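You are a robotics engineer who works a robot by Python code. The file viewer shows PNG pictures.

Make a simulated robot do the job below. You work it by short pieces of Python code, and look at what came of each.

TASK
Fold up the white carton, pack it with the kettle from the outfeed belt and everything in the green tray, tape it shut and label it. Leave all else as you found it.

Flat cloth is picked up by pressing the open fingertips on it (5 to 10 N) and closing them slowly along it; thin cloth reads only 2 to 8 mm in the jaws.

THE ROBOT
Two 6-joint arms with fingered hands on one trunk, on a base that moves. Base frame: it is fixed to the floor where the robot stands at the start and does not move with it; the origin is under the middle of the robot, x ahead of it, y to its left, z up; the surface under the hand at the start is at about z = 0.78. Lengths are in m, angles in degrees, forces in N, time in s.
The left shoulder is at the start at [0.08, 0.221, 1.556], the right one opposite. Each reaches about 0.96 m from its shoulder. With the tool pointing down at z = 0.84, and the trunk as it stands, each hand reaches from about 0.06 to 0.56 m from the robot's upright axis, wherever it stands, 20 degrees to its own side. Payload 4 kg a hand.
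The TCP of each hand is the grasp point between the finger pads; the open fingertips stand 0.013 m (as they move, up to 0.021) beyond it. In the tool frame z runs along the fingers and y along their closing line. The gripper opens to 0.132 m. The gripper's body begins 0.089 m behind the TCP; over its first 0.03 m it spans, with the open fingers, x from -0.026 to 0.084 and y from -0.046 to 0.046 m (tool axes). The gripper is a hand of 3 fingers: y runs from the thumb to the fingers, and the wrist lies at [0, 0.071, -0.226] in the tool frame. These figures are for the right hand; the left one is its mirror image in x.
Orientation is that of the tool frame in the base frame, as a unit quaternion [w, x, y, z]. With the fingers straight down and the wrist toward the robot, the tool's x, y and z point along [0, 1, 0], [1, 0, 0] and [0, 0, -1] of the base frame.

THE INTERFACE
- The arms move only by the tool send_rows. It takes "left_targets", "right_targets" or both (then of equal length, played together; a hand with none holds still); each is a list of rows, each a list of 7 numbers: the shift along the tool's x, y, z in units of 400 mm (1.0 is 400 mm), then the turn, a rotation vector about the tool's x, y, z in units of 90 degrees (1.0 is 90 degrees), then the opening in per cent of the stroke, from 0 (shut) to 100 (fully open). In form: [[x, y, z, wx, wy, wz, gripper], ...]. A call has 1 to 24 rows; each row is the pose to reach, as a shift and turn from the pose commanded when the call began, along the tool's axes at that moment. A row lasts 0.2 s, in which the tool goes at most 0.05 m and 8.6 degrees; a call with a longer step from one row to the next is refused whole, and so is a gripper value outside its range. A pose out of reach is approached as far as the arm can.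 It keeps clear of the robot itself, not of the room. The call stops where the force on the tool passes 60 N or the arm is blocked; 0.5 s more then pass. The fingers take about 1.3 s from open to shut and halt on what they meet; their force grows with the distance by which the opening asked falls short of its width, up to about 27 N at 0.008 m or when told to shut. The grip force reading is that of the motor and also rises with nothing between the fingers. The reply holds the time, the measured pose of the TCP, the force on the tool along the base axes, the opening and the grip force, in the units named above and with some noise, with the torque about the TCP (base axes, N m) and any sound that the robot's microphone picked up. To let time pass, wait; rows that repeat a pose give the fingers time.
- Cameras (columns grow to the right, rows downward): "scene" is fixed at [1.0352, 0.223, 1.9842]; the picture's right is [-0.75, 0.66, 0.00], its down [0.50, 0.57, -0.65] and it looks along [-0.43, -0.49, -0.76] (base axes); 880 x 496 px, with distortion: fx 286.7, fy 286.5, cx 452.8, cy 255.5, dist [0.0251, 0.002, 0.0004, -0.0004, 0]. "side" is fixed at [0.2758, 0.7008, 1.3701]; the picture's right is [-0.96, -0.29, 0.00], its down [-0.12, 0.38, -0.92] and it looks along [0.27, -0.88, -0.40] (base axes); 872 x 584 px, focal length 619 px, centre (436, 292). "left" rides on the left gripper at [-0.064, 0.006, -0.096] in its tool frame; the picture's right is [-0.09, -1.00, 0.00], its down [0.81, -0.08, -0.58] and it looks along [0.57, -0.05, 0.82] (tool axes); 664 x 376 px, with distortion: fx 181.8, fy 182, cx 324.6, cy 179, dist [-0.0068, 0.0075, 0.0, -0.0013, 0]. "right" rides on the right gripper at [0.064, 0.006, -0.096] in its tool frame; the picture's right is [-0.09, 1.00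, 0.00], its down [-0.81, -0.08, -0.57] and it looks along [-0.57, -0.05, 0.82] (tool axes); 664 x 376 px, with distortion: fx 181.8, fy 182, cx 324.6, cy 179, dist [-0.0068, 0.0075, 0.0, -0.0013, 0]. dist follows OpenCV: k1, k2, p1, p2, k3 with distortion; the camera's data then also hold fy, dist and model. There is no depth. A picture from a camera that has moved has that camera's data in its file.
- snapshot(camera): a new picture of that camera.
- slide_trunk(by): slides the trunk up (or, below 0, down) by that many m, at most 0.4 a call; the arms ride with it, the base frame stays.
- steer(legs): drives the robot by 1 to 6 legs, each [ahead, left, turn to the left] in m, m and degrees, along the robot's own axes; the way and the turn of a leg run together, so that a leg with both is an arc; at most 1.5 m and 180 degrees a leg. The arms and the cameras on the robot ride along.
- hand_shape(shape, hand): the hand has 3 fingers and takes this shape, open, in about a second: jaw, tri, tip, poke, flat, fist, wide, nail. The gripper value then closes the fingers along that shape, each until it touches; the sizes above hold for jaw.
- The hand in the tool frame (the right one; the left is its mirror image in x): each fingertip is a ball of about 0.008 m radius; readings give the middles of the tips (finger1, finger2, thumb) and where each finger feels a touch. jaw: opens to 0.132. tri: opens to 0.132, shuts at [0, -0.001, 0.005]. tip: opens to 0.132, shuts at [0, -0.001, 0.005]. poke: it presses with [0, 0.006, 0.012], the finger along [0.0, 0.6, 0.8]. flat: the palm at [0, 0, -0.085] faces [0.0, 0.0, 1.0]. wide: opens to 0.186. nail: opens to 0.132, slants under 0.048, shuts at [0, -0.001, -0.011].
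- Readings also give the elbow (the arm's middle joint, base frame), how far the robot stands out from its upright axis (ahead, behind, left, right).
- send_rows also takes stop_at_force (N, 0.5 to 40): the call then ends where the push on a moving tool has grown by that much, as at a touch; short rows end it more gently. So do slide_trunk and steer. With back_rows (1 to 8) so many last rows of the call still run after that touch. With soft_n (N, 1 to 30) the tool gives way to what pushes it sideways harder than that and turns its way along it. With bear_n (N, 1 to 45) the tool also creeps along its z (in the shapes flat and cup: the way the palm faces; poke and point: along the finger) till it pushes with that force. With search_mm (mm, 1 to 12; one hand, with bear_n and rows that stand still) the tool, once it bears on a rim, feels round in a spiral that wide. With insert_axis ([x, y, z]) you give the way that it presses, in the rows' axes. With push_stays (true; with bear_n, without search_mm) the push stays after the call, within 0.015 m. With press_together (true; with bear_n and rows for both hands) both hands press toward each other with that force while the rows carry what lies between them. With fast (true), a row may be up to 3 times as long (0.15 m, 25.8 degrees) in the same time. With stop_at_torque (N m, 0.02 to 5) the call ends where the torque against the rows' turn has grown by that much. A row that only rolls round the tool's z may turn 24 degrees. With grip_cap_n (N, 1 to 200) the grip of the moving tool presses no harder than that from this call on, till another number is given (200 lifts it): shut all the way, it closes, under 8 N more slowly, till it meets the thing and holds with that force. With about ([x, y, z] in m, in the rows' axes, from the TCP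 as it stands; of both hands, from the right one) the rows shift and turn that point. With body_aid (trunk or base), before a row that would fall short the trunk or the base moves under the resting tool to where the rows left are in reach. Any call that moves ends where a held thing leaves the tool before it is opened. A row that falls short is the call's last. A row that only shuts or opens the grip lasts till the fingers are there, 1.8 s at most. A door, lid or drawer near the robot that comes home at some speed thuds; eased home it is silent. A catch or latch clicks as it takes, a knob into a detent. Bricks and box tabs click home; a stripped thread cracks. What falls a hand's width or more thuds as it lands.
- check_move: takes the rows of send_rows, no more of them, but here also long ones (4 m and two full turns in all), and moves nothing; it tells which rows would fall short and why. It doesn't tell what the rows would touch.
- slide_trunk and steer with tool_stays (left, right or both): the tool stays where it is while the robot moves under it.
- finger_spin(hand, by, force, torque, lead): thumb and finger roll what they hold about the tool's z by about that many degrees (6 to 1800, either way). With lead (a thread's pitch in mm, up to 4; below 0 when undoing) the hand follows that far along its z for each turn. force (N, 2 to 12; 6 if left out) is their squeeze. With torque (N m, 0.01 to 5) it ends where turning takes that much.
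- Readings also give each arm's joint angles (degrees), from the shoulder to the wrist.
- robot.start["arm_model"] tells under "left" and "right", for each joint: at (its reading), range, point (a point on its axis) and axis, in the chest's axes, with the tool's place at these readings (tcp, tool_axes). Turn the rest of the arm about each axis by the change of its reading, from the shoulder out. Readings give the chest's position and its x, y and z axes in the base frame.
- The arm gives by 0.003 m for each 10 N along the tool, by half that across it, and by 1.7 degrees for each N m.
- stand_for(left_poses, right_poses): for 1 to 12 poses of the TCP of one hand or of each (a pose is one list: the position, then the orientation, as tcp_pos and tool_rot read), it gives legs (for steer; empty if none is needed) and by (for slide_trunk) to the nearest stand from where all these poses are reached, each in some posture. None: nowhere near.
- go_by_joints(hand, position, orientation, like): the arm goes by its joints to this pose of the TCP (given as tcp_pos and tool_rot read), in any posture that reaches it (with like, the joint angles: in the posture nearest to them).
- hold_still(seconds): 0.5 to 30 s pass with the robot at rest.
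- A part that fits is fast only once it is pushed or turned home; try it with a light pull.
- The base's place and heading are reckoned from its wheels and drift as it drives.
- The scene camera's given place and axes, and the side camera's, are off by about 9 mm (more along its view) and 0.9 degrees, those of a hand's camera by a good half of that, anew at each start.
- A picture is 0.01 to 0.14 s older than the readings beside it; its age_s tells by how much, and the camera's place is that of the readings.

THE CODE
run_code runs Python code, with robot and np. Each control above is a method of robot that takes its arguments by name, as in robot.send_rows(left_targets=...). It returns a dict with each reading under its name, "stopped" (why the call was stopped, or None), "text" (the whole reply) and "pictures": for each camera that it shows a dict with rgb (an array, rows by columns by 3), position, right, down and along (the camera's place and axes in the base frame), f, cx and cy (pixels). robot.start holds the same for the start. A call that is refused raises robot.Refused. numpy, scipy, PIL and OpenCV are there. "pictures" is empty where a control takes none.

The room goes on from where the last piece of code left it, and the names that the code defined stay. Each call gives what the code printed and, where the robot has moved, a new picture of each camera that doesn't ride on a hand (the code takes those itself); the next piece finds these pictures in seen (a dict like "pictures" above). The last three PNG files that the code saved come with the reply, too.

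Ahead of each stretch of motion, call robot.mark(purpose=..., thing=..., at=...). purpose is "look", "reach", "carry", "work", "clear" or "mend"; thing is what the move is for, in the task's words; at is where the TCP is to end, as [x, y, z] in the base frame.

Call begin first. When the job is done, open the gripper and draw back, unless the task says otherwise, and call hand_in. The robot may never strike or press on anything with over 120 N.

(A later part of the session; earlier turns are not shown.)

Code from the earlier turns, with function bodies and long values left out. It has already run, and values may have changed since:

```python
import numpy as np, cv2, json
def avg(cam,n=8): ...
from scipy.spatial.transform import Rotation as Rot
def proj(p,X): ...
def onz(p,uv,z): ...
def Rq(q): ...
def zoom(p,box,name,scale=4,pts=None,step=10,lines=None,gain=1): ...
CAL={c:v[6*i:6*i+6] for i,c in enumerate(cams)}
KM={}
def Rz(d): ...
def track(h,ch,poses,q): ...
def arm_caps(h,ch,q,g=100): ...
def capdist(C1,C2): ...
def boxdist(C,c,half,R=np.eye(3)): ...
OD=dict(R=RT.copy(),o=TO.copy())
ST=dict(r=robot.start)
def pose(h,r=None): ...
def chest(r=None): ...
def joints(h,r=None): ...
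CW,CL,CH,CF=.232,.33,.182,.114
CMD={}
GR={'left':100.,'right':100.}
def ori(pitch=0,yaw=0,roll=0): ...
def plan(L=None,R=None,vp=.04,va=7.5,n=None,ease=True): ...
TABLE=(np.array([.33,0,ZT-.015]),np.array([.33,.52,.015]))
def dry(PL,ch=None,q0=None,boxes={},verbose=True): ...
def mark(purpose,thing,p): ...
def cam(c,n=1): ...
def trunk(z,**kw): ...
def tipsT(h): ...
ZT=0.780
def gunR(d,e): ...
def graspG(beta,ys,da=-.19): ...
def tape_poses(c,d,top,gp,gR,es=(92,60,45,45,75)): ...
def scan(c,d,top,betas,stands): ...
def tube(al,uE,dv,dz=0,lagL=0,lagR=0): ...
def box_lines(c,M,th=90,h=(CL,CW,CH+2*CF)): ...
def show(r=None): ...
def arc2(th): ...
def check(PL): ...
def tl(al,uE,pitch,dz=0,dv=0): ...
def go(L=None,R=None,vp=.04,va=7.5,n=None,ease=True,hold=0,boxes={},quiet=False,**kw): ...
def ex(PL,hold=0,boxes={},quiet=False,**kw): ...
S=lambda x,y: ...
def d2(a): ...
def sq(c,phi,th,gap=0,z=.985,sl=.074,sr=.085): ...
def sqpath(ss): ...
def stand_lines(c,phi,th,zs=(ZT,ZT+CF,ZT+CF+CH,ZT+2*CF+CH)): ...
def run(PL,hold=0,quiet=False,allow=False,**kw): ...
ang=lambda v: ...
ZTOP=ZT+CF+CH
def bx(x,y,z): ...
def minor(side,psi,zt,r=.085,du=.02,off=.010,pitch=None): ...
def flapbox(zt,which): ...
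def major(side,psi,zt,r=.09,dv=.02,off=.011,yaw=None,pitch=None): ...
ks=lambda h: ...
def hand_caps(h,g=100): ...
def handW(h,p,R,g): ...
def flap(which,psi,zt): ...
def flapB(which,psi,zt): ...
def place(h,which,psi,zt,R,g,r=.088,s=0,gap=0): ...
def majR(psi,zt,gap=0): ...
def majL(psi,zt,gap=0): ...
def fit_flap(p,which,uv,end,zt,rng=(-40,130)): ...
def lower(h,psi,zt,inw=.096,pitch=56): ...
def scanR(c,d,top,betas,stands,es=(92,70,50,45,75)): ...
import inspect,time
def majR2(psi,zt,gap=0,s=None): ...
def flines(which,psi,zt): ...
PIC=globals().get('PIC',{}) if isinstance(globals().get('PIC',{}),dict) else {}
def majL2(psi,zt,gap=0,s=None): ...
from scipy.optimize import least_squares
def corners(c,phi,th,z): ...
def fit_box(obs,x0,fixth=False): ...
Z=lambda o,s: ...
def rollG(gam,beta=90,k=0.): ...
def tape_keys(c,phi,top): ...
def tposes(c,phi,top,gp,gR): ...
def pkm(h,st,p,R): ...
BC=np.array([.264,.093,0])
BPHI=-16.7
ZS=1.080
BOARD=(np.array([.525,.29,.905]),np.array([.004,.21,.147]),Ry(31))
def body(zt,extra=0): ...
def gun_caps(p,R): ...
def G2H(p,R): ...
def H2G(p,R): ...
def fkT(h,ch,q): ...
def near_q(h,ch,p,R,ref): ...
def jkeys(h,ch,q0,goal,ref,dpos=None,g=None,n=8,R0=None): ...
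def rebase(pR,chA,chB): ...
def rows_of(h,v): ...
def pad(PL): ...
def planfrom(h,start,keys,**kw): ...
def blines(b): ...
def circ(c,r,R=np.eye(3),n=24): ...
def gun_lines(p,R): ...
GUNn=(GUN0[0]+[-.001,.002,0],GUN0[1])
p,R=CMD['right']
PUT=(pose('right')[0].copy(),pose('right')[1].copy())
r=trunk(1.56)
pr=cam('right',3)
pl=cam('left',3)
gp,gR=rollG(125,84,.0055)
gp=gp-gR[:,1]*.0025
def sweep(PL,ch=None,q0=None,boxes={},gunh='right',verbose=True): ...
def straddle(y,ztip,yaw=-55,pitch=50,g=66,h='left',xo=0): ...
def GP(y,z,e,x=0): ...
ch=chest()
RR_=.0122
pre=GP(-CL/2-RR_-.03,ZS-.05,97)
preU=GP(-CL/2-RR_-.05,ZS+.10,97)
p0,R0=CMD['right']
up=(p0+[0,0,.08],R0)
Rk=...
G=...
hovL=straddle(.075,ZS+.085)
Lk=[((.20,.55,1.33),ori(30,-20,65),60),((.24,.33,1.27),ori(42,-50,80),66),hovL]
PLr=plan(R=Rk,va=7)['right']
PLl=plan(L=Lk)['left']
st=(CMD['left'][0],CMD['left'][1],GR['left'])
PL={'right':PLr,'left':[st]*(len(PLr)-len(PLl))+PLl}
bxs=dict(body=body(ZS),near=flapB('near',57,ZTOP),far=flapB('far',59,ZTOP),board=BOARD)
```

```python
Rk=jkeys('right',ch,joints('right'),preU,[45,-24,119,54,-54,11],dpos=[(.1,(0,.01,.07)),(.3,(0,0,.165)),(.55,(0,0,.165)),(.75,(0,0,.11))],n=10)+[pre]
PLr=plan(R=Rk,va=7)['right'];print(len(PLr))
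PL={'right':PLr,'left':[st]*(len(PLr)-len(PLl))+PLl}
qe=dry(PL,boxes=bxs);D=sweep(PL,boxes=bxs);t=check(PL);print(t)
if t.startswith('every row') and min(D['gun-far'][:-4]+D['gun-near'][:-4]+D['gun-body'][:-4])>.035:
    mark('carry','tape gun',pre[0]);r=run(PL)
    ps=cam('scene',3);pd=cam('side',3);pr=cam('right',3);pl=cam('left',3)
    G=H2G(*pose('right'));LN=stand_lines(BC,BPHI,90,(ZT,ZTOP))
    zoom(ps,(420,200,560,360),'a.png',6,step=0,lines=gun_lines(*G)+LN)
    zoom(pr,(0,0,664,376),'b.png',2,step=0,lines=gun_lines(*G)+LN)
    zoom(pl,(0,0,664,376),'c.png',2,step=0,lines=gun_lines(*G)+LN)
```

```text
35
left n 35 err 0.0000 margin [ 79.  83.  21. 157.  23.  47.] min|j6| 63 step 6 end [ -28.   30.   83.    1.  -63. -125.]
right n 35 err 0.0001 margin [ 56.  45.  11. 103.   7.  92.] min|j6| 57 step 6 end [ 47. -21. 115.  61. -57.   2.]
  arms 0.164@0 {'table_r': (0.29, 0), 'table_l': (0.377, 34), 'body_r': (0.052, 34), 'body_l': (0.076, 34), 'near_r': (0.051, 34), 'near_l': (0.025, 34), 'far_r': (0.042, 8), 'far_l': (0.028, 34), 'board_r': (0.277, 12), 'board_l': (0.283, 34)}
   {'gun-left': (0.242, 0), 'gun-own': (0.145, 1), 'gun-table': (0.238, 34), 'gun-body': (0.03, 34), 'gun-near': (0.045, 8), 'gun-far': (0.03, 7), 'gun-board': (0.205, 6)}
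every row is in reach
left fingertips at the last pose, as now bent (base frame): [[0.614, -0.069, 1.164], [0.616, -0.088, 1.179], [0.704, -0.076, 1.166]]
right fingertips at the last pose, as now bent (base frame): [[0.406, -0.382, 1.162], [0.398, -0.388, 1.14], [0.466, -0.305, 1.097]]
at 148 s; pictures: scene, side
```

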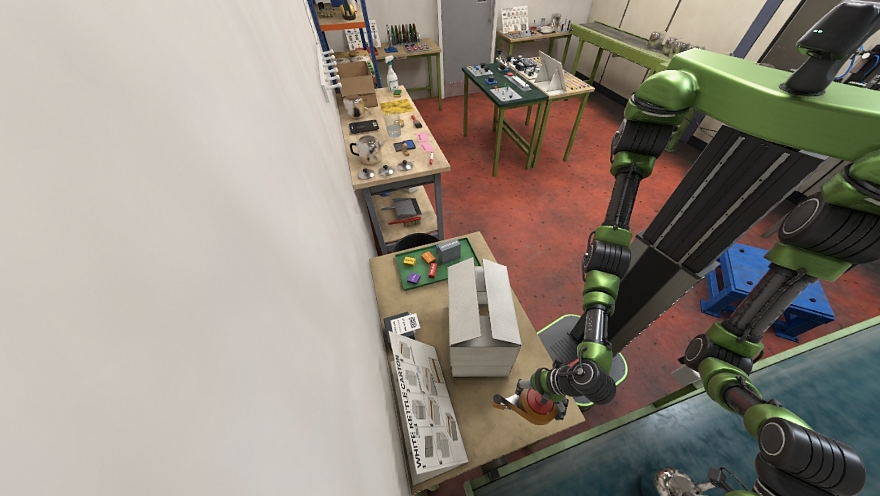

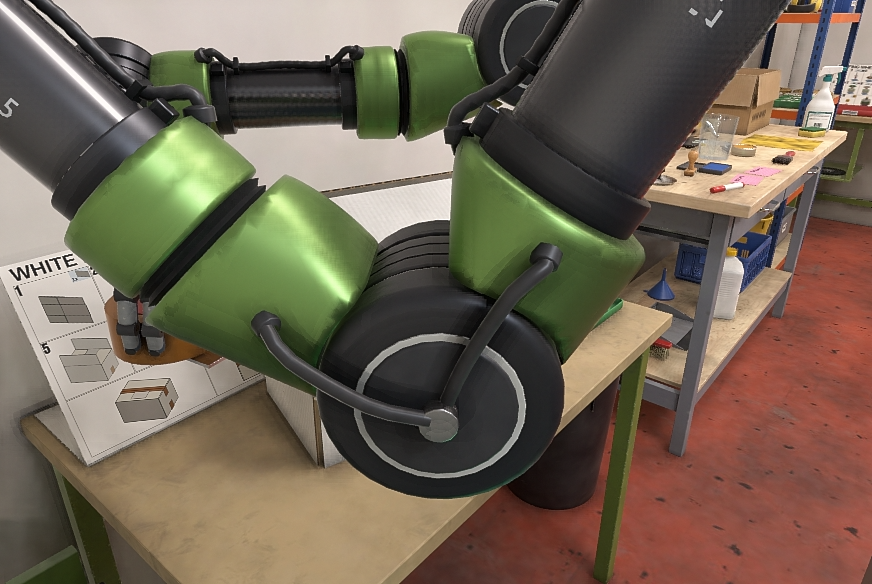

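```python
Rk=jkeys('right',ch,joints('right'),preU,[45,-24,119,54,-54,11],dpos=[(.1,(0,.03,.085)),(.2,(0,.02,.145)),(.3,(0,0,.18)),(.55,(0,0,.165)),(.75,(0,0,.11))],n=10)+[pre]
PLr=plan(R=Rk,va=7)['right'];print(len(PLr))
PL={'right':PLr,'left':[st]*(len(PLr)-len(PLl))+PLl}
qe=dry(PL,boxes=bxs);D=sweep(PL,boxes=bxs);t=check(PL);print(t[:200])
if t.startswith('every row') and min(D['gun-far'][:-4]+D['gun-near'][:-4]+D['gun-body'][:-4])>.035:
    mark('carry','tape gun',pre[0]);r=run(PL)
    ps=cam('scene',3);pd=cam('side',3);pr=cam('right',3);pl=cam('left',3)
    G=H2G(*pose('right'));LN=stand_lines(BC,BPHI,90,(ZT,ZTOP))
    zoom(ps,(420,200,560,360),'a.png',6,step=0,lines=gun_lines(*G)+LN)
    zoom(pr,(0,0,664,376),'b.png',2,step=0,lines=gun_lines(*G)+LN)
    zoom(pl,(0,0,664,376),'c.png',2,step=0,lines=gun_lines(*G)+LN)
```

```text
35
left n 35 err 0.0000 margin [ 79.  83.  21. 157.  23.  47.] min|j6| 63 step 6 end [ -28.   30.   83.    1.  -63. -125.]
right n 35 err 0.0001 margin [ 56.  45.  11. 103.   5.  92.] min|j6| 57 step 7 end [ 47. -21. 115.  61. -57.   2.]
  arms 0.160@0 {'table_r': (0.292, 0), 'table_l': (0.377, 34), 'body_r': (0.052, 34), 'body_l': (0.076, 34), 'near_r': (0.051, 34), 'near_l': (0.025, 34), 'far_r': (0.061, 8), 'far_l': (0.028, 34), 'board_r': (0.282, 12), 'board_l': (0.283, 34)}
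   {'gun-left': (0.239, 1), 'gun-own': (0.145, 1), 'gun-table': (0.238, 34), 'gun-body': (0.03, 34), 'gun-near': (0.047, 31), 'gun-far': (0.036, 25), 'gun-board': (0.218, 12)}
every row is in reach
left fingertips at the last pose, as now bent (base frame): [[0.614, -0.069, 1.164], [0.616, -0.088, 1.179], [0.704, -0.076, 1.166]]
right fingertips at the last pose, as now ben
left [0.284 0.163 1.172] z [ 0.2  -0.61 -0.77] y [-0.91 -0.4   0.08] F [-0.3 -0.5  1.1]  T [ 0.04 -0.01  0.02] w 0.0892 gf 0.1 q [ -28.   29.   85.    1.  -64. -125.]
right [ 0.178 -0.17   1.125] z [ 0.94 -0.34 -0.09] y [-0.26 -0.85  0.46] F [ 0.2 -0.3 -4.1]  T [-0.01  0.06  0.01] w 0.1036 gf 26.6 q [ 47. -22. 115.  61. -57.   1.]
t 158.2 ['right_touch: [[0.0102, 0.0534, 0.0051], [-0.0103, 0.0534, 0.0057], [-0.0006, -0.051, 0.0043]]']
at 158 s; pictures: scene, side, a.png, b.png, c.png
```

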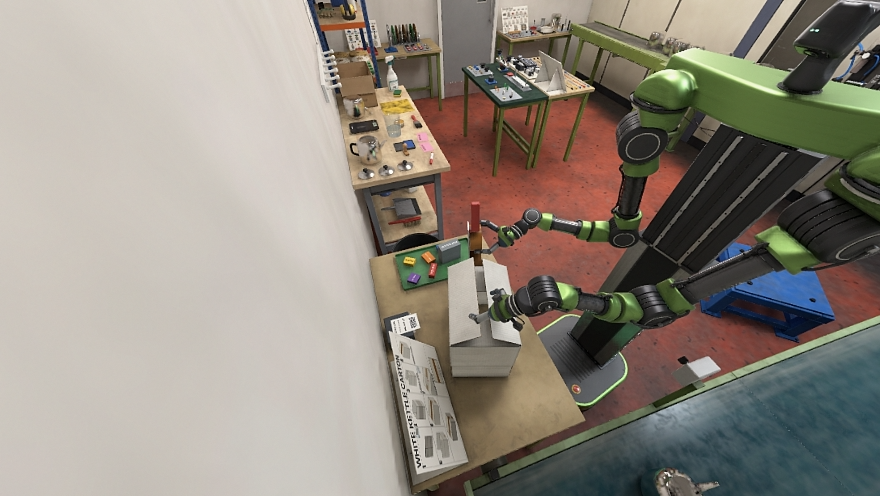

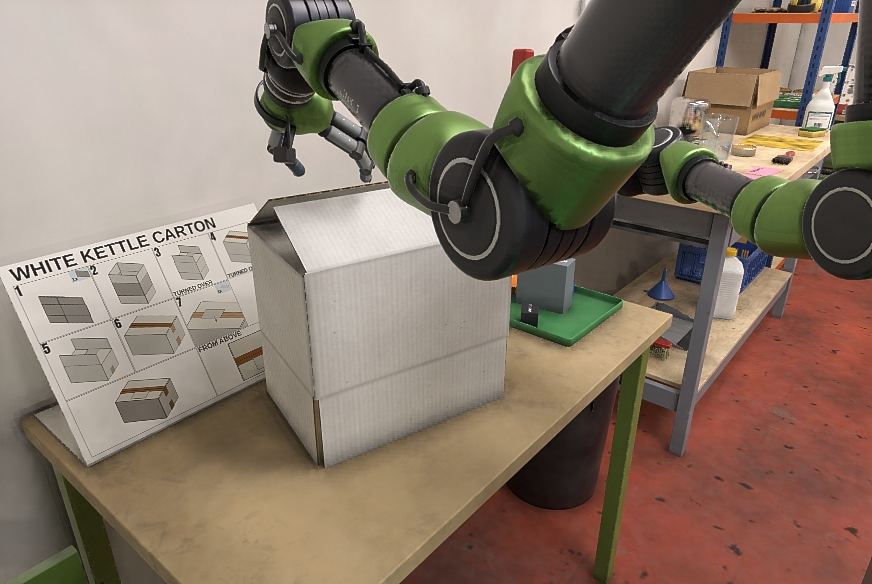

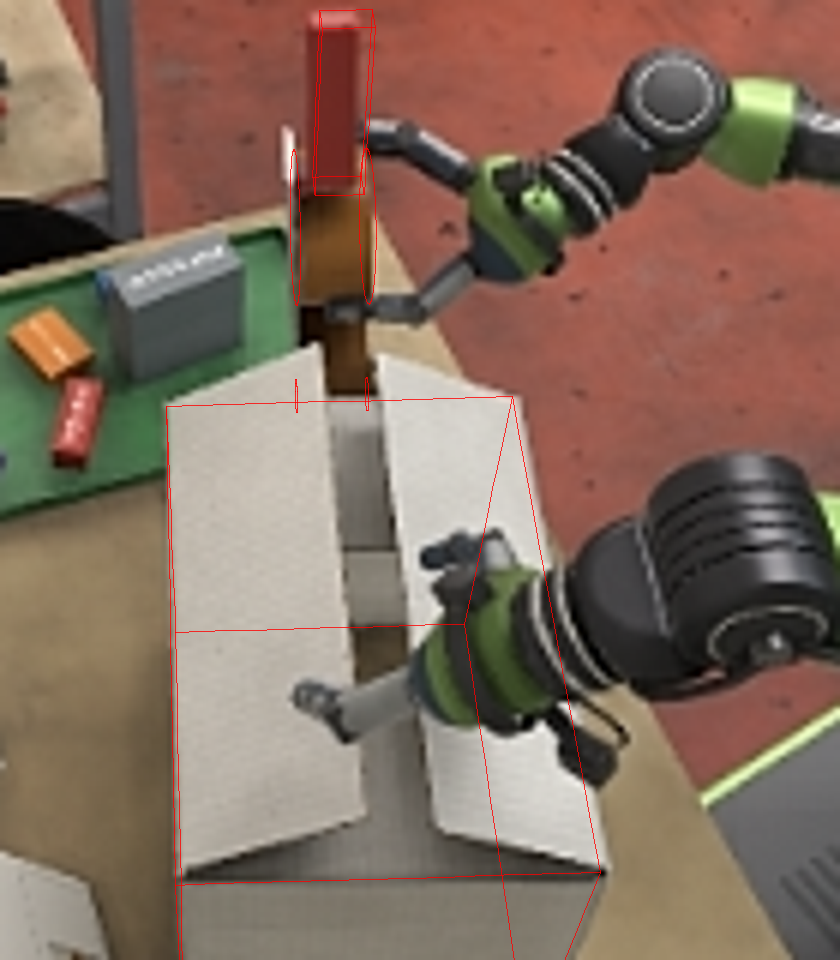

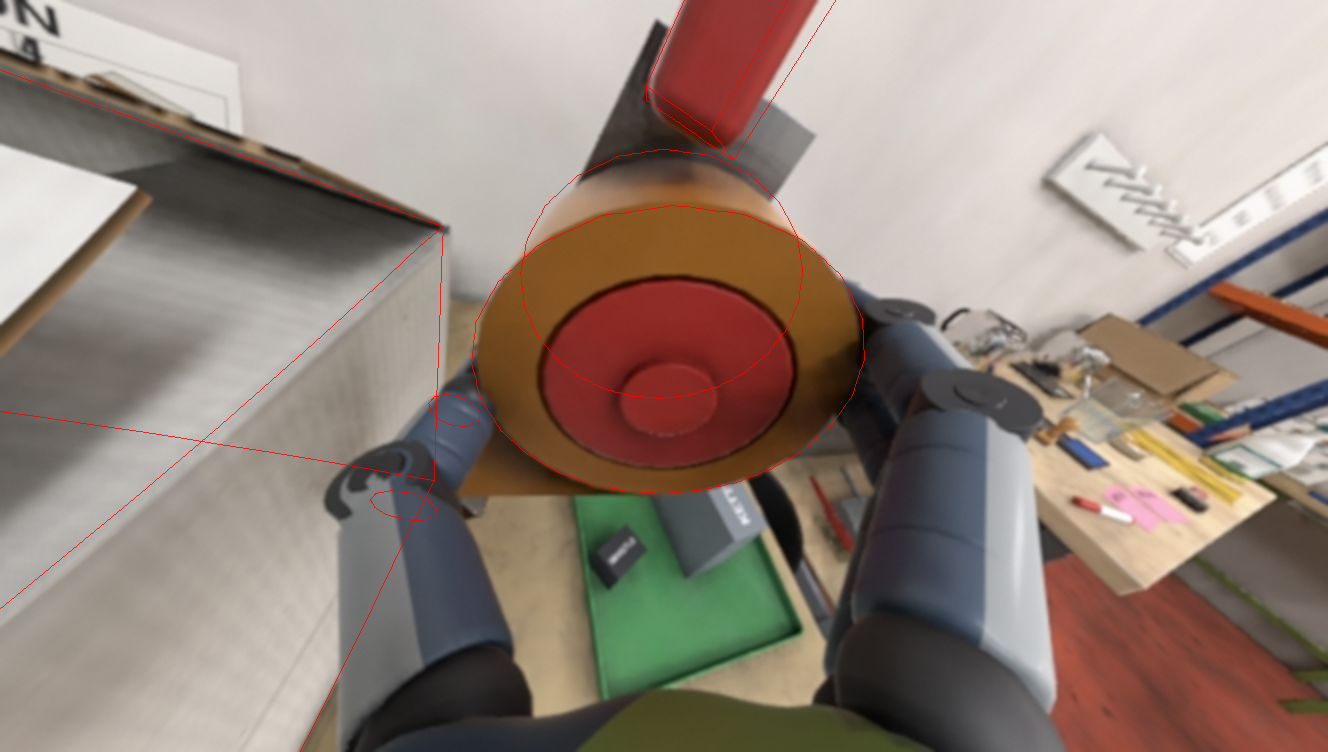

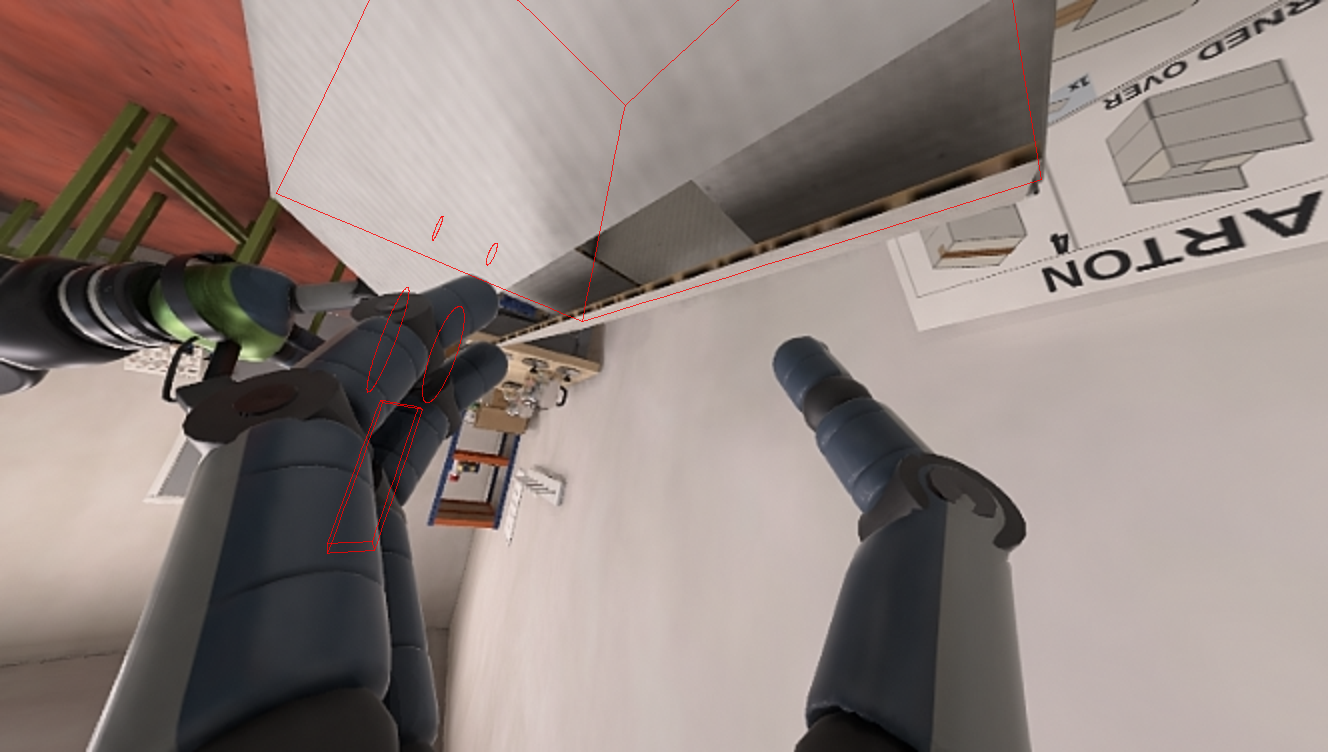

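```python
PIC['grip1']=pr
zoom(PIC['grip0'],(210,0,450,270),'a.png',4,step=20,gain=1.3)
zoom(pr,(210,0,450,270),'b.png',4,step=20,gain=1.3)
zoom(ps,(455,195,500,275),'c.png',14,step=10,gain=1.3)
```

```text
at 158 s; pictures: a.png, b.png, c.png
```

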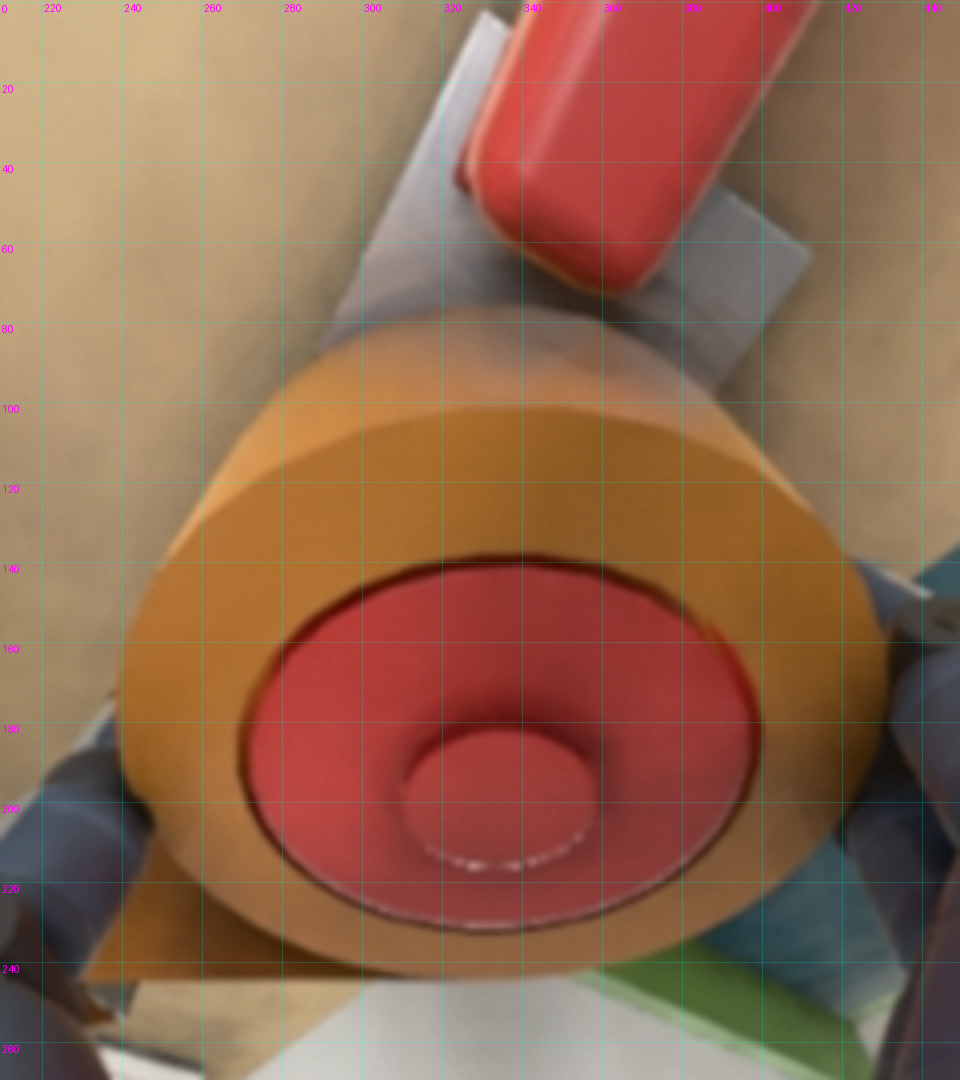

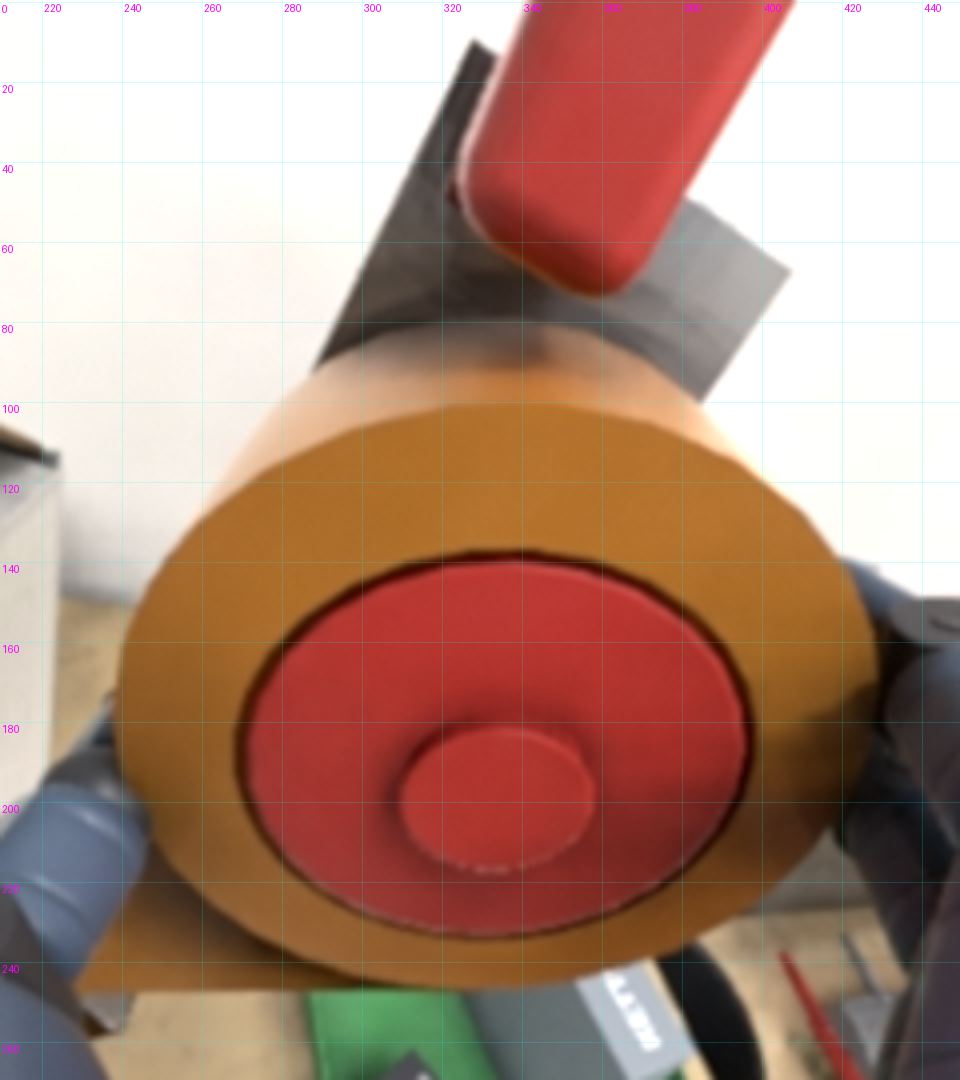

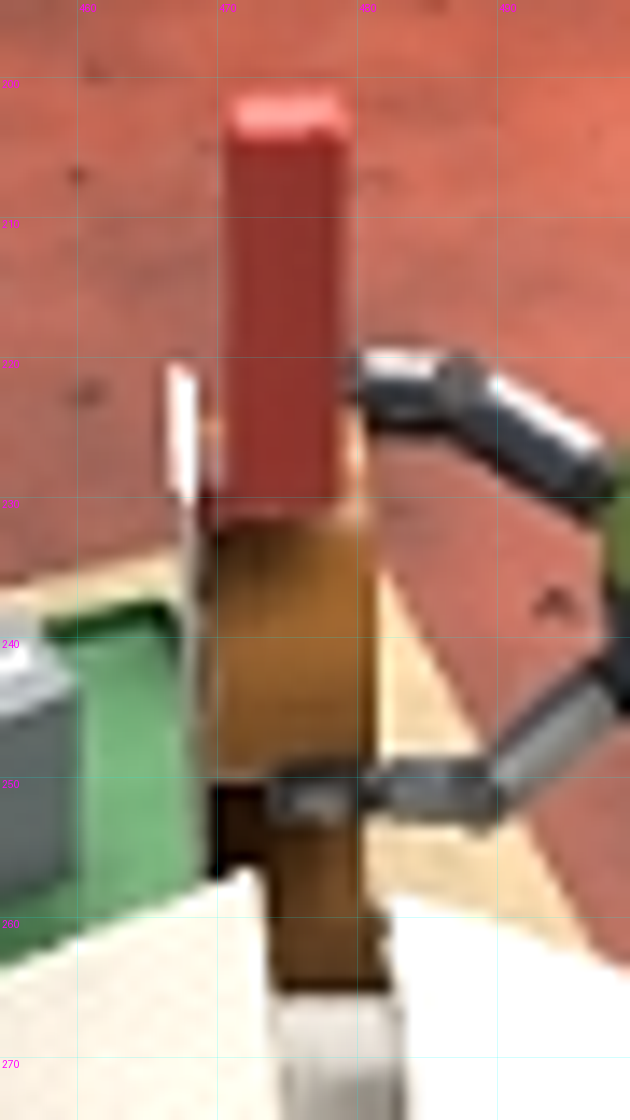

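```python
zz=Z((210,0),4) if callable(Z) else None
FT=[((485,10),-.0275,'xy'),((813,257),-.0275,'xy'),((128,1014),.023,'xy'),((515,557),.025,'y'),((485,931),.025,'y'),((243,757),.025,'x'),((760,735),.025,'x'),((520,406),.025,'y'),((480,980),.025,'y'),((890,665),.025,'x'),((114,715),.025,'x'),((515,305),-.025,'y'),((85,980),.025,'y')]
cur=[(473,39),(793,271),(125,1035),(510,553),(485,937),(240,757),(752,740),(525,403),(480,990),(881,665),(113,715),(505,318),(75,991)]
g0=PIC['grip0'];X0=np.array([onz(g0,zz(*uv),.811+k) for uv,k,_ in FT])
XH=(X0-PUT[0])@PUT[1]   # features in the tool frame at the grasp
print(((X0-H2G(*PUT)[0])@H2G(*PUT)[1]).round(4))
def fit_grip(pic,hp,cur):
    def res(x):
        W=hp[0]+(XH@Rot.from_rotvec(np.radians(x[3:])).as_matrix().T+x[:3]/1000)@hp[1].T;uv=proj(pic,W);o=[]
        for (a,k,m),c,q in zip(FT,cur,uv):
            if c is None: continue
            e=q-np.array(zz(*c));o+=[e[0]] if m=='x' else [e[1]] if m=='y' else list(e)
        return o+list(x[:3]*.1)
    s=least_squares(res,np.zeros(6));print(s.x.round(2),np.round(s.fun,1));return s.x
dx=fit_grip(pr,pose('right'),cur)
gp0,gR0=gp.copy(),gR.copy()
def set_grip(dx):
    global gp,gR
    Rg=gR0.T;pg=-Rg@gp0;D=Rot.from_rotvec(np.radians(dx[3:])).as_matrix();Rg=D@Rg;pg=D@pg+dx[:3]/1000;gR=Rg.T;gp=-gR@pg
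set_grip(dx)
G=H2G(*pose('right'));print('roller in carton frame',(Rz(BPHI).T@(G[0]-BC)).round(4),'k',(Rz(BPHI).T@G[1][:,2]).round(3))
zoom(ps,(455,195,500,275),'c.png',14,step=0,lines=gun_lines(*G))
```

```text
[[-0.179  0.018 -0.027]
 [-0.181  0.073 -0.027]
 [-0.018  0.029  0.025]
 [-0.141  0.042  0.025]
 [-0.079  0.075  0.026]
 [-0.099  0.026  0.026]
 [-0.135  0.084  0.026]
 [-0.155  0.034  0.025]
 [-0.065  0.083  0.026]
 [-0.151  0.09   0.025]
 [-0.098  0.01   0.026]
 [-0.155  0.038 -0.025]
 [-0.031  0.019  0.026]]
[-1.41 -3.07 -1.37  0.63 -2.13 -0.47] [-0.1  0.1  0.1 -0.1 -0.2 -1.1 -0.   0.2  0.2  0.5 -0.1 -0.1 -0.3 -0.1  0.2  0.8 -0.1 -0.3 -0.1]
roller in carton frame [-0.005 -0.206  1.026] k [-0.999  0.012  0.036]
at 158 s; pictures: c.png
```

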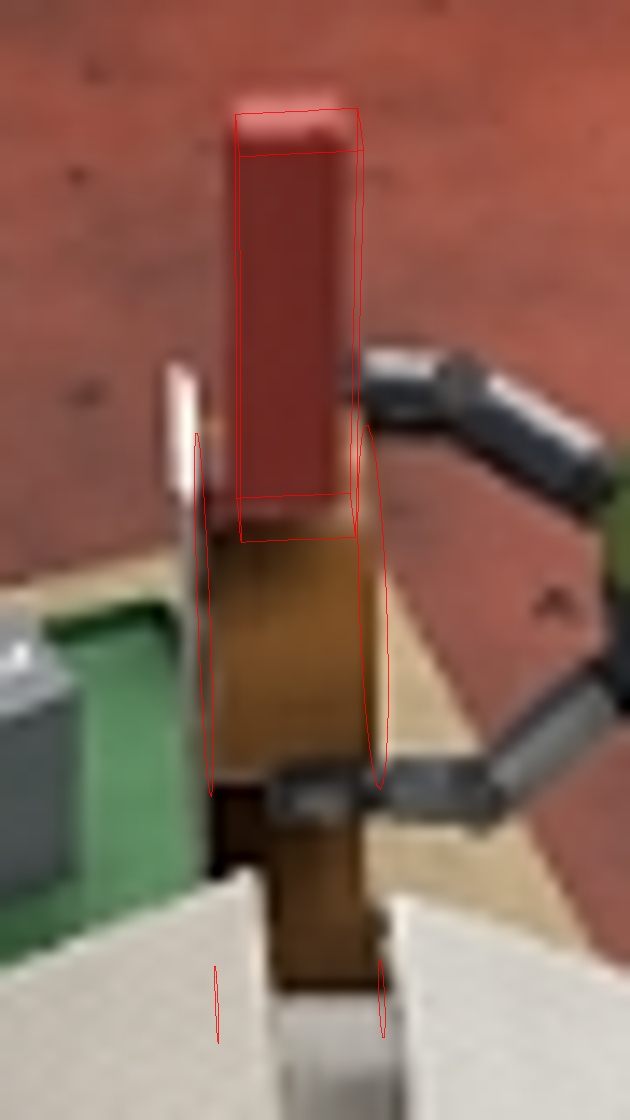

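```python
s_=robot.snapshot(camera='right');print([k for k in s_.keys()])
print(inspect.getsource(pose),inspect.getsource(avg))
def camframe(p): return np.array(p['position']),np.array([p['right'],p['down'],p['along']]).T
for nm,pic,hp in (('g0',g0,PUT),('now',pr,pose('right'))):
    c,R=camframe(pic);print(nm,((c-hp[0])@hp[1]).round(4),(hp[1].T@R).round(3).tolist())
```

```text
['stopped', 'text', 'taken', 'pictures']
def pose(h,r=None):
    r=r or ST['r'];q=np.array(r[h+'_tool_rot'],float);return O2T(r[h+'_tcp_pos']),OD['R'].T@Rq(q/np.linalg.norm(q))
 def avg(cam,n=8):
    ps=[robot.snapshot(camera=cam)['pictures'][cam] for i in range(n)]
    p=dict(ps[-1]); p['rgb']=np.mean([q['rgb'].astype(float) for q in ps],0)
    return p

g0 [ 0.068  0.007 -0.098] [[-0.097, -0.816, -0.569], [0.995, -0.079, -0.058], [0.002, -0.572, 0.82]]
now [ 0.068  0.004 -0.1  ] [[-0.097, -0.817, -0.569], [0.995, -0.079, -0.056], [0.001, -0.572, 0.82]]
at 158 s; pictures: none, as the robot has not moved
```

```python
c,R=camframe(g0);CT_R=((c-PUT[0])@PUT[1],PUT[1].T@R)
def hp_from(pic,CT=None):
    CT=CT or CT_R;c,R=camframe(pic);Rh=R@CT[1].T;u,_,vt=np.linalg.svd(Rh);Rh=u@vt;return c-Rh@CT[0],Rh
hp=hp_from(pr);print(hp[0],CMD['right'][0])
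dx=fit_grip(pr,hp,cur);set_grip(dx)
G=H2G(*hp);print('roller in carton frame',(Rz(BPHI).T@(G[0]-BC)).round(4),'k',(Rz(BPHI).T@G[1][:,2]).round(3))
print('left tips',((tipsT('left')-BC)@Rz(BPHI)).round(4))
mark('work','bottom major flaps of the white carton',straddle(.075,ZS+.008)[0])
PL={'left':[straddle(.075,ZS+z) for z in (.072,.056,.042,.029,.018,.010,.006)]}
r=ex(PL,hold=2,boxes=dict(body=body(ZS)))
print('left tips',((tipsT('left')-BC)@Rz(BPHI)).round(4))
ps=cam('scene',3);pd=cam('side',3);pr=cam('right',3);pl=cam('left',3)
G=H2G(*hp_from(pr));LN=stand_lines(BC,BPHI,90,(ZT,ZTOP))
zoom(ps,(420,200,560,360),'a.png',6,step=0,lines=gun_lines(*G)+LN)
zoom(pr,(0,0,664,376),'b.png',2,step=0,lines=gun_lines(*G)+LN)
zoom(pl,(0,0,664,376),'c.png',2,step=0,lines=gun_lines(*G)+LN)
```

```text
[ 0.177 -0.168  1.123] [ 0.179 -0.17   1.126]
[-1.09 -0.67  0.09  0.7  -2.16 -0.45] [-0.1  0.1  0.1 -0.1 -0.2 -1.1 -0.   0.2  0.2  0.5 -0.1 -0.1 -0.3 -0.1  0.2  0.8 -0.1 -0.1  0. ]
roller in carton frame [-0.005 -0.206  1.026] k [-0.999  0.012  0.036]
left tips [[-0.044  0.043  1.163]
 [-0.032  0.029  1.179]
 [ 0.04   0.103  1.164]]
left n 7 err 0.0002 margin [ 79.  93.  64. 163.  54.  46.] min|j6| 51 step 3 end [ -28.   27.   74.    1.  -51. -126.]
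  arms 0.216@6 {'table_l': (0.298, 6), 'body_l': (-0.003, 6)}
!! off left 0.0064 0.4
left [0.285 0.163 1.099] z [ 0.21 -0.61 -0.76] y [-0.91 -0.4   0.08] F [-0.6 -0.4  8.8] Fm [-0.43 -0.99  8.68] T [-0.03 -0.06  0.03] w 0.0803 gf 0.6 q [ -28.   27.   76.    1.  -52. -125.]
right [ 0.178 -0.17   1.125] z [ 0.94 -0.34 -0.09] y [-0.26 -0.85  0.46] F [ 0.  -0.5 -4.9] Fm [ 0.1  -0.   -4.02] T [-0.01  0.02 -0.02] w 0.1036 gf 26.8 q [ 47. -21. 115.  61. -57.   1.]
t 160.5 ['left_touch: [[-0.0159, 0.0515, 0.0138], -, [-0.0054, -0.0528, 0.014]]', 'right_touch: [[0.0101, 0.0537, 0.0054], [-0.011, 0.0543, 0.0055], [-0.0011, -0.0512, 0.0043]]']
left tips [[-0.042  0.045  1.092]
 [-0.03   0.031  1.107]
 [ 0.038  0.102  1.094]]
at 161 s; pictures: scene, side, a.png, b.png, c.png
```

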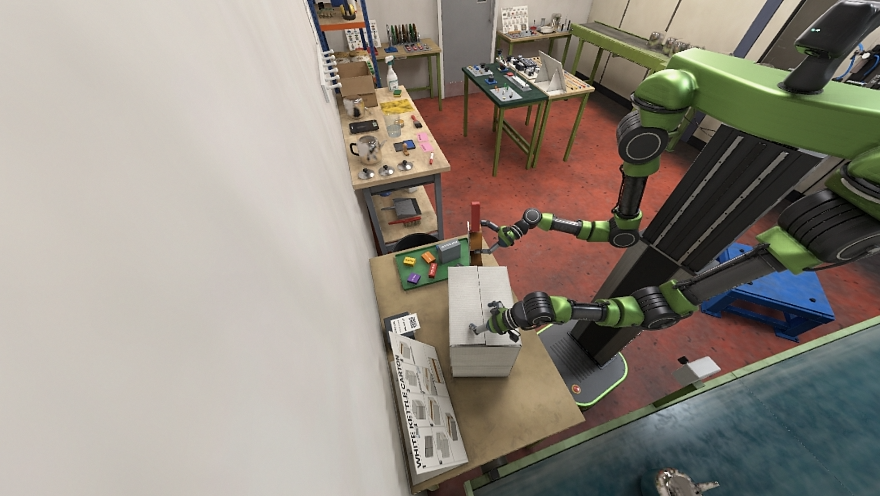

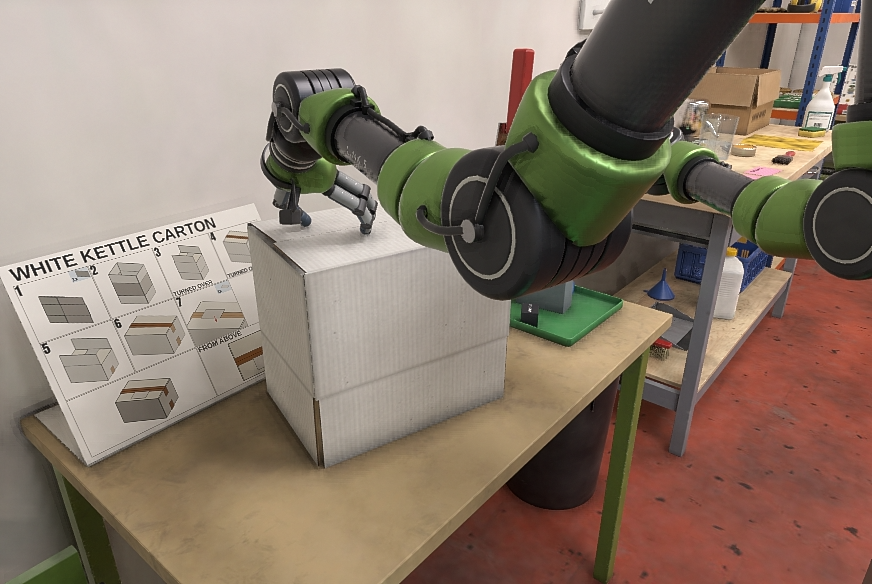

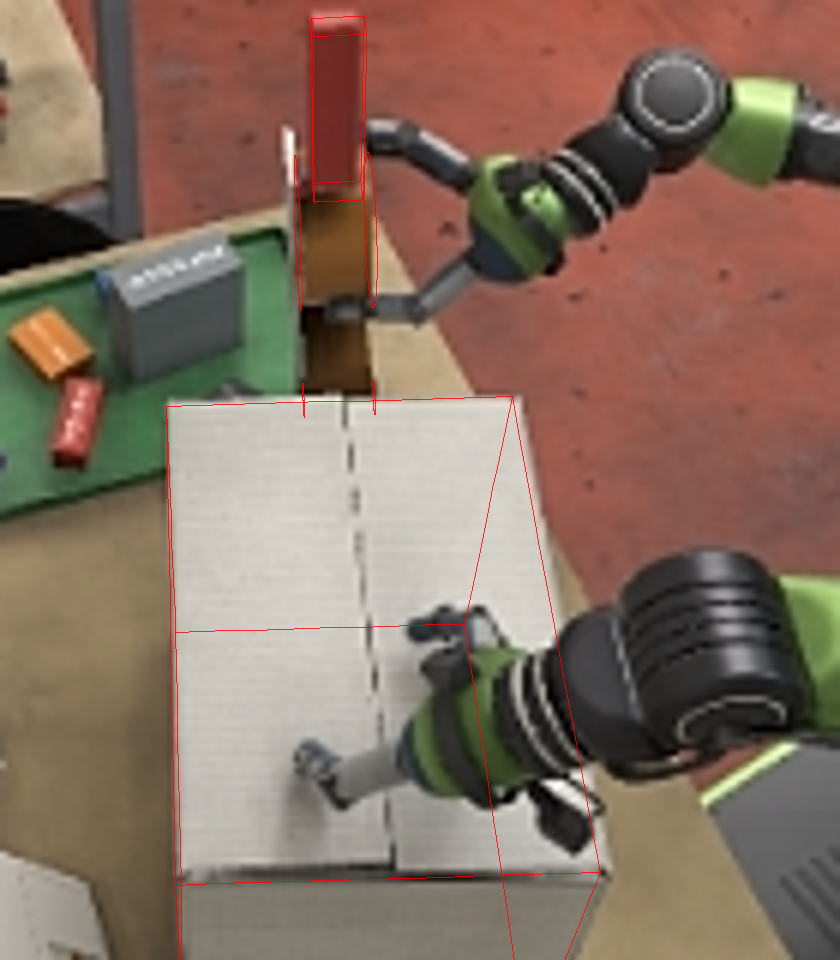

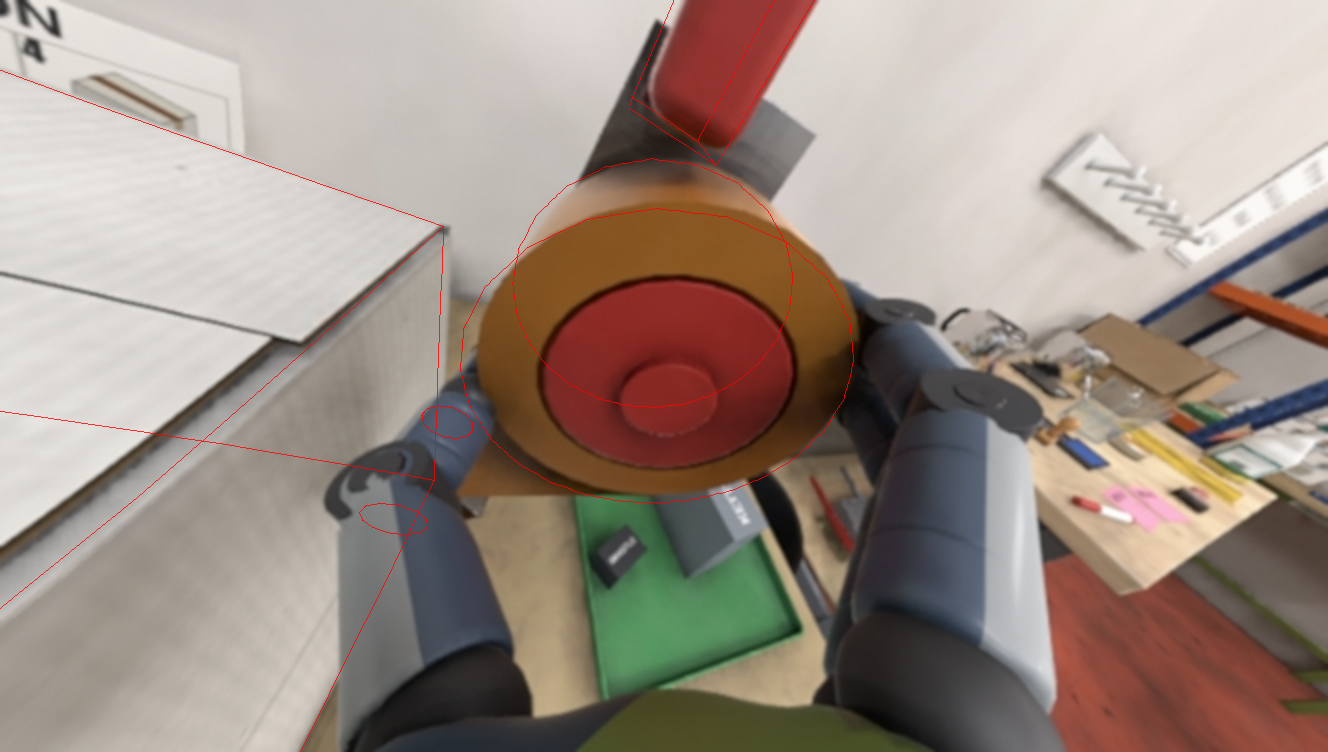

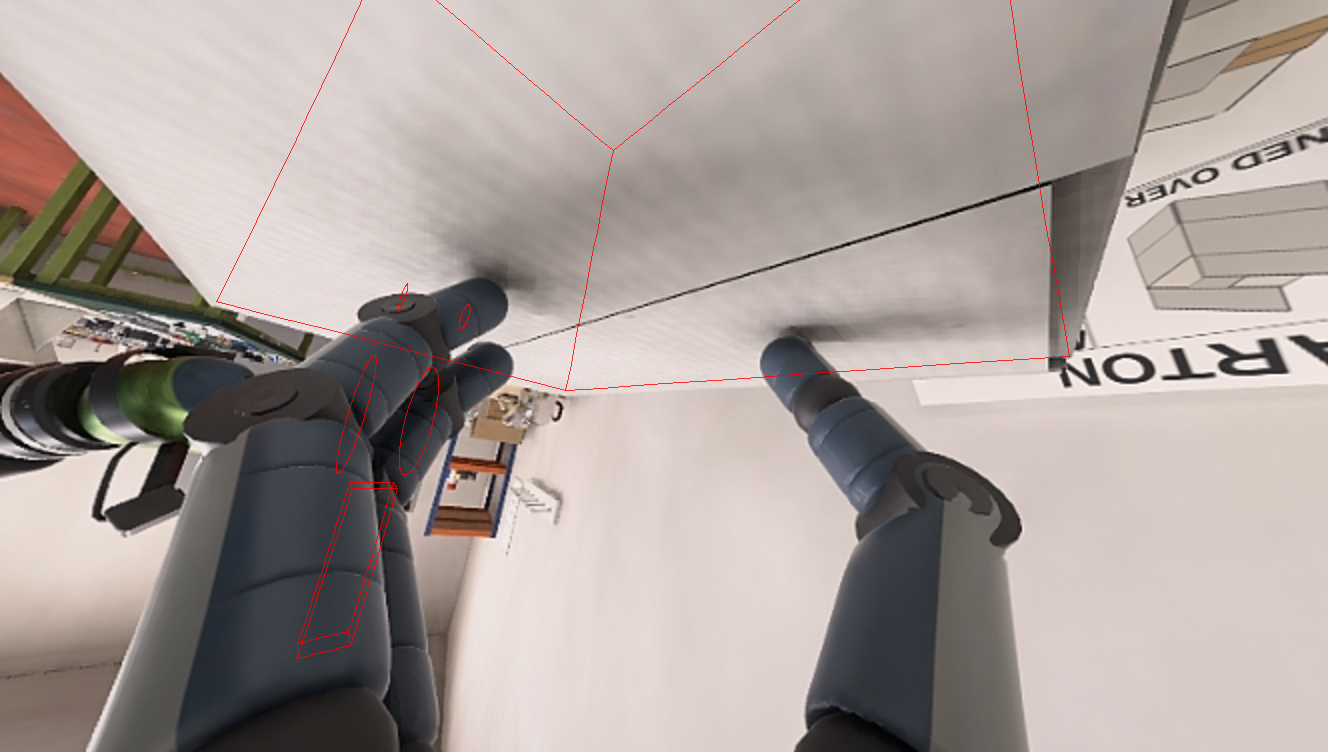

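```python
print(CAL)
raw=robot.snapshot(camera='right')['pictures']['right'];r=ST['r']
Rb=Rq(np.array(r['right_tool_rot']));print((np.array(raw['position'])-np.array(r['right_tcp_pos']))@Rb, (Rb.T@np.array([raw['right'],raw['down'],raw['along']]).T).round(3))
```

```text
{'scene': array([-0.   , -0.002, -0.004,  0.004,  0.013, -0.001]), 'side': array([ 0.003, -0.005,  0.01 ,  0.016, -0.006,  0.003]), 'left': array([ 0.002, -0.   ,  0.004,  0.   , -0.001, -0.003]), 'right': array([-0.001, -0.003, -0.003, -0.004,  0.004, -0.002])}
[ 0.063  0.005 -0.099] [[-0.094 -0.815 -0.572]
 [ 0.996 -0.077 -0.053]
 [-0.001 -0.574  0.819]]
at 161 s; pictures: none, as the robot has not moved
```

```python
for h in ('right','left'):
    Rb=Rq(np.array(r[h+'_tool_rot']));A=[]
    for i in range(8):
        raw=robot.snapshot(camera=h)['pictures'][h];A.append((np.array(raw['position'])-np.array(r[h+'_tcp_pos']))@Rb)
    print(h,np.round(np.array(A)*1000,1).tolist())
print(r['text'])
```

```text
right [[63.1, 5.4, -98.8], [63.1, 5.4, -98.8], [63.1, 5.4, -98.8], [63.1, 5.4, -98.8], [63.1, 5.4, -98.8], [63.1, 5.4, -98.8], [63.1, 5.4, -98.8], [63.1, 5.4, -98.8]]
left [[-64.2, 5.7, -95.0], [-64.2, 5.7, -95.0], [-64.2, 5.7, -95.0], [-64.2, 5.7, -95.0], [-64.2, 5.7, -95.0], [-64.2, 5.7, -95.0], [-64.2, 5.7, -95.0], [-64.2, 5.7, -95.0]]
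t: 160.5
left_tcp_pos: [0.6592, -0.0741, 1.0995]
left_tool_rot: [0.265, 0.68, -0.647, 0.22]
left_force: [-0.7, -0.1, 8.8]
left_mean force: [-0.78, -0.75, 8.68]
left_torque: [-0.05, -0.04, 0.03]
left_grip_width: 0.0803
left_grip_force: 0.6
left_shape: jaw
left_fingertips: [[-0.012, 0.0497, 0.0047], [0.0118, 0.0501, 0.0052], [0.0007, -0.0482, 0.0035]]
left_touch: [[-0.0159, 0.0515, 0.0138], -, [-0.0054, -0.0528, 0.014]]
left_joint angles: [-27.8, 26.6, 0.0, 76.0, 0.8, -51.8, -125.1]
left_elbow: [0.3243, 0.2816, 1.2384]
right_tcp_pos: [0.4325, -0.3406, 1.1246]
right_tool_rot: [0.387, 0.732, -0.094, 0.552]
right_force: [-0.2, -0.5, -4.9]
right_mean force: [0.09, -0.04, -4.02]
right_torque: [0.0, 0.02, -0.02]
right_grip_width: 0.1036
right_grip_force: 26.8
right_shape: jaw
right_fingertips: [[0.012, 0.0592, 0.0062], [-0.012, 0.0592, 0.0053], [0.0005, -0.0565, 0.0047]]
right_touch: [[0.0101, 0.0537, 0.0054], [-0.011, 0.0543, 0.0055], [-0.0011, -0.0512, 0.0043]]
right_joint angles: [47.1, -21.4, 0.0, 115.0, 61.4, -56.8, 1.1]
right_elbow: [0.0336, 0.0527, 1.1963]
left joints allow a turn about the tool's z of: [30.0, -140.0]
trunk travel left (down, up): [-0.812, 0.028]
robot x, y, heading: [0.0508, 0.1962, -9.6]
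stands out: [0.72, 0.29, 0.316, 0.531]
chest position: [0.0518, 0.1962, 1.5559]
chest axes: [[0.9859, -0.1673, -0.0012], [0.1673, 0.9859, 0.001], [0.001, -0.0012, 1.0]]
at 161 s; pictures: none, as the robot has not moved
```

```python
XS=-.003
def GP(y,z,e,x=None):
    return G2H(bx(XS if x is None else x,y,z),gunR(d2(BPHI+90),e))
def roller(): 
    G=H2G(*pose('right'));return (Rz(BPHI).T@(G[0]-BC)).round(4)
def FC(h='right'):
    r=ST['r'];k=h+'_mean force' if h+'_mean force' in r else h+'_force';return (Rz(BPHI).T@(np.array(r[k])@OD['R'])).round(2)
mark('work','tape on the bottom seam',GP(-.177,ZS-.05,97)[0])
r=ex({'left':[straddle(.075,ZS+.003),straddle(.075,ZS+.001)],'right':[(*GP(-.198,ZS-.05,97),60),(*GP(-.190,ZS-.05,97),60)]},quiet=True)
print(roller(),FC('left'))
r=run({'right':[(*GP(y,ZS-.05,97),60) for y in np.arange(-.187,-.167,.003)]},stop_at_force=4)
print(roller(),FC(),FC('left'))
ps=cam('scene',3);pd=cam('side',3);pr=cam('right',3);pl=cam('left',3)
zoom(pr,(0,0,664,376),'b.png',2,step=0)
```

```text
!! off left 0.0072 0.7
!! off right 0.0046 0.3
[-0.006 -0.192  1.029] [-1.07 -0.75 11.8 ]
STOPPED: stopped in row 7 (right hand): the force on the tool changed by as much as was asked; the commanded pose now lies on the row's line, as far along as the tool got
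left [0.287 0.164 1.098] z [ 0.21 -0.61 -0.76] y [-0.91 -0.4   0.07] F [0.2 0.9 5.7]  T [0.01 0.01 0.01] w 0.0828 gf 0.6 q [ -28.   26.   76.    1.  -51. -126.]
right [ 0.183 -0.139  1.125] z [ 0.94 -0.33 -0.05] y [-0.27 -0.84  0.47] F [-0.6 -2.6 -4.5]  T [-0.23  0.12 -0.02] w 0.1023 gf 27.2 q [ 40. -23. 115.  62. -49.   0.]
t 163.6 ['left_touch: [[-0.0164, 0.052, 0.014], -, [-0.0051, -0.0554, 0.0136]]', 'right_touch: [[0.0096, 0.0546, 0.0054], [-0.011, 0.0543, 0.0055], [-0.001, -0.0512, 0.0043]]', 'heard: rip']
[-0.005 -0.176  1.028] [ 0.15 -2.72 -4.5 ] [-0.12  0.94  5.7 ]
at 164 s; pictures: scene, side, b.png
```

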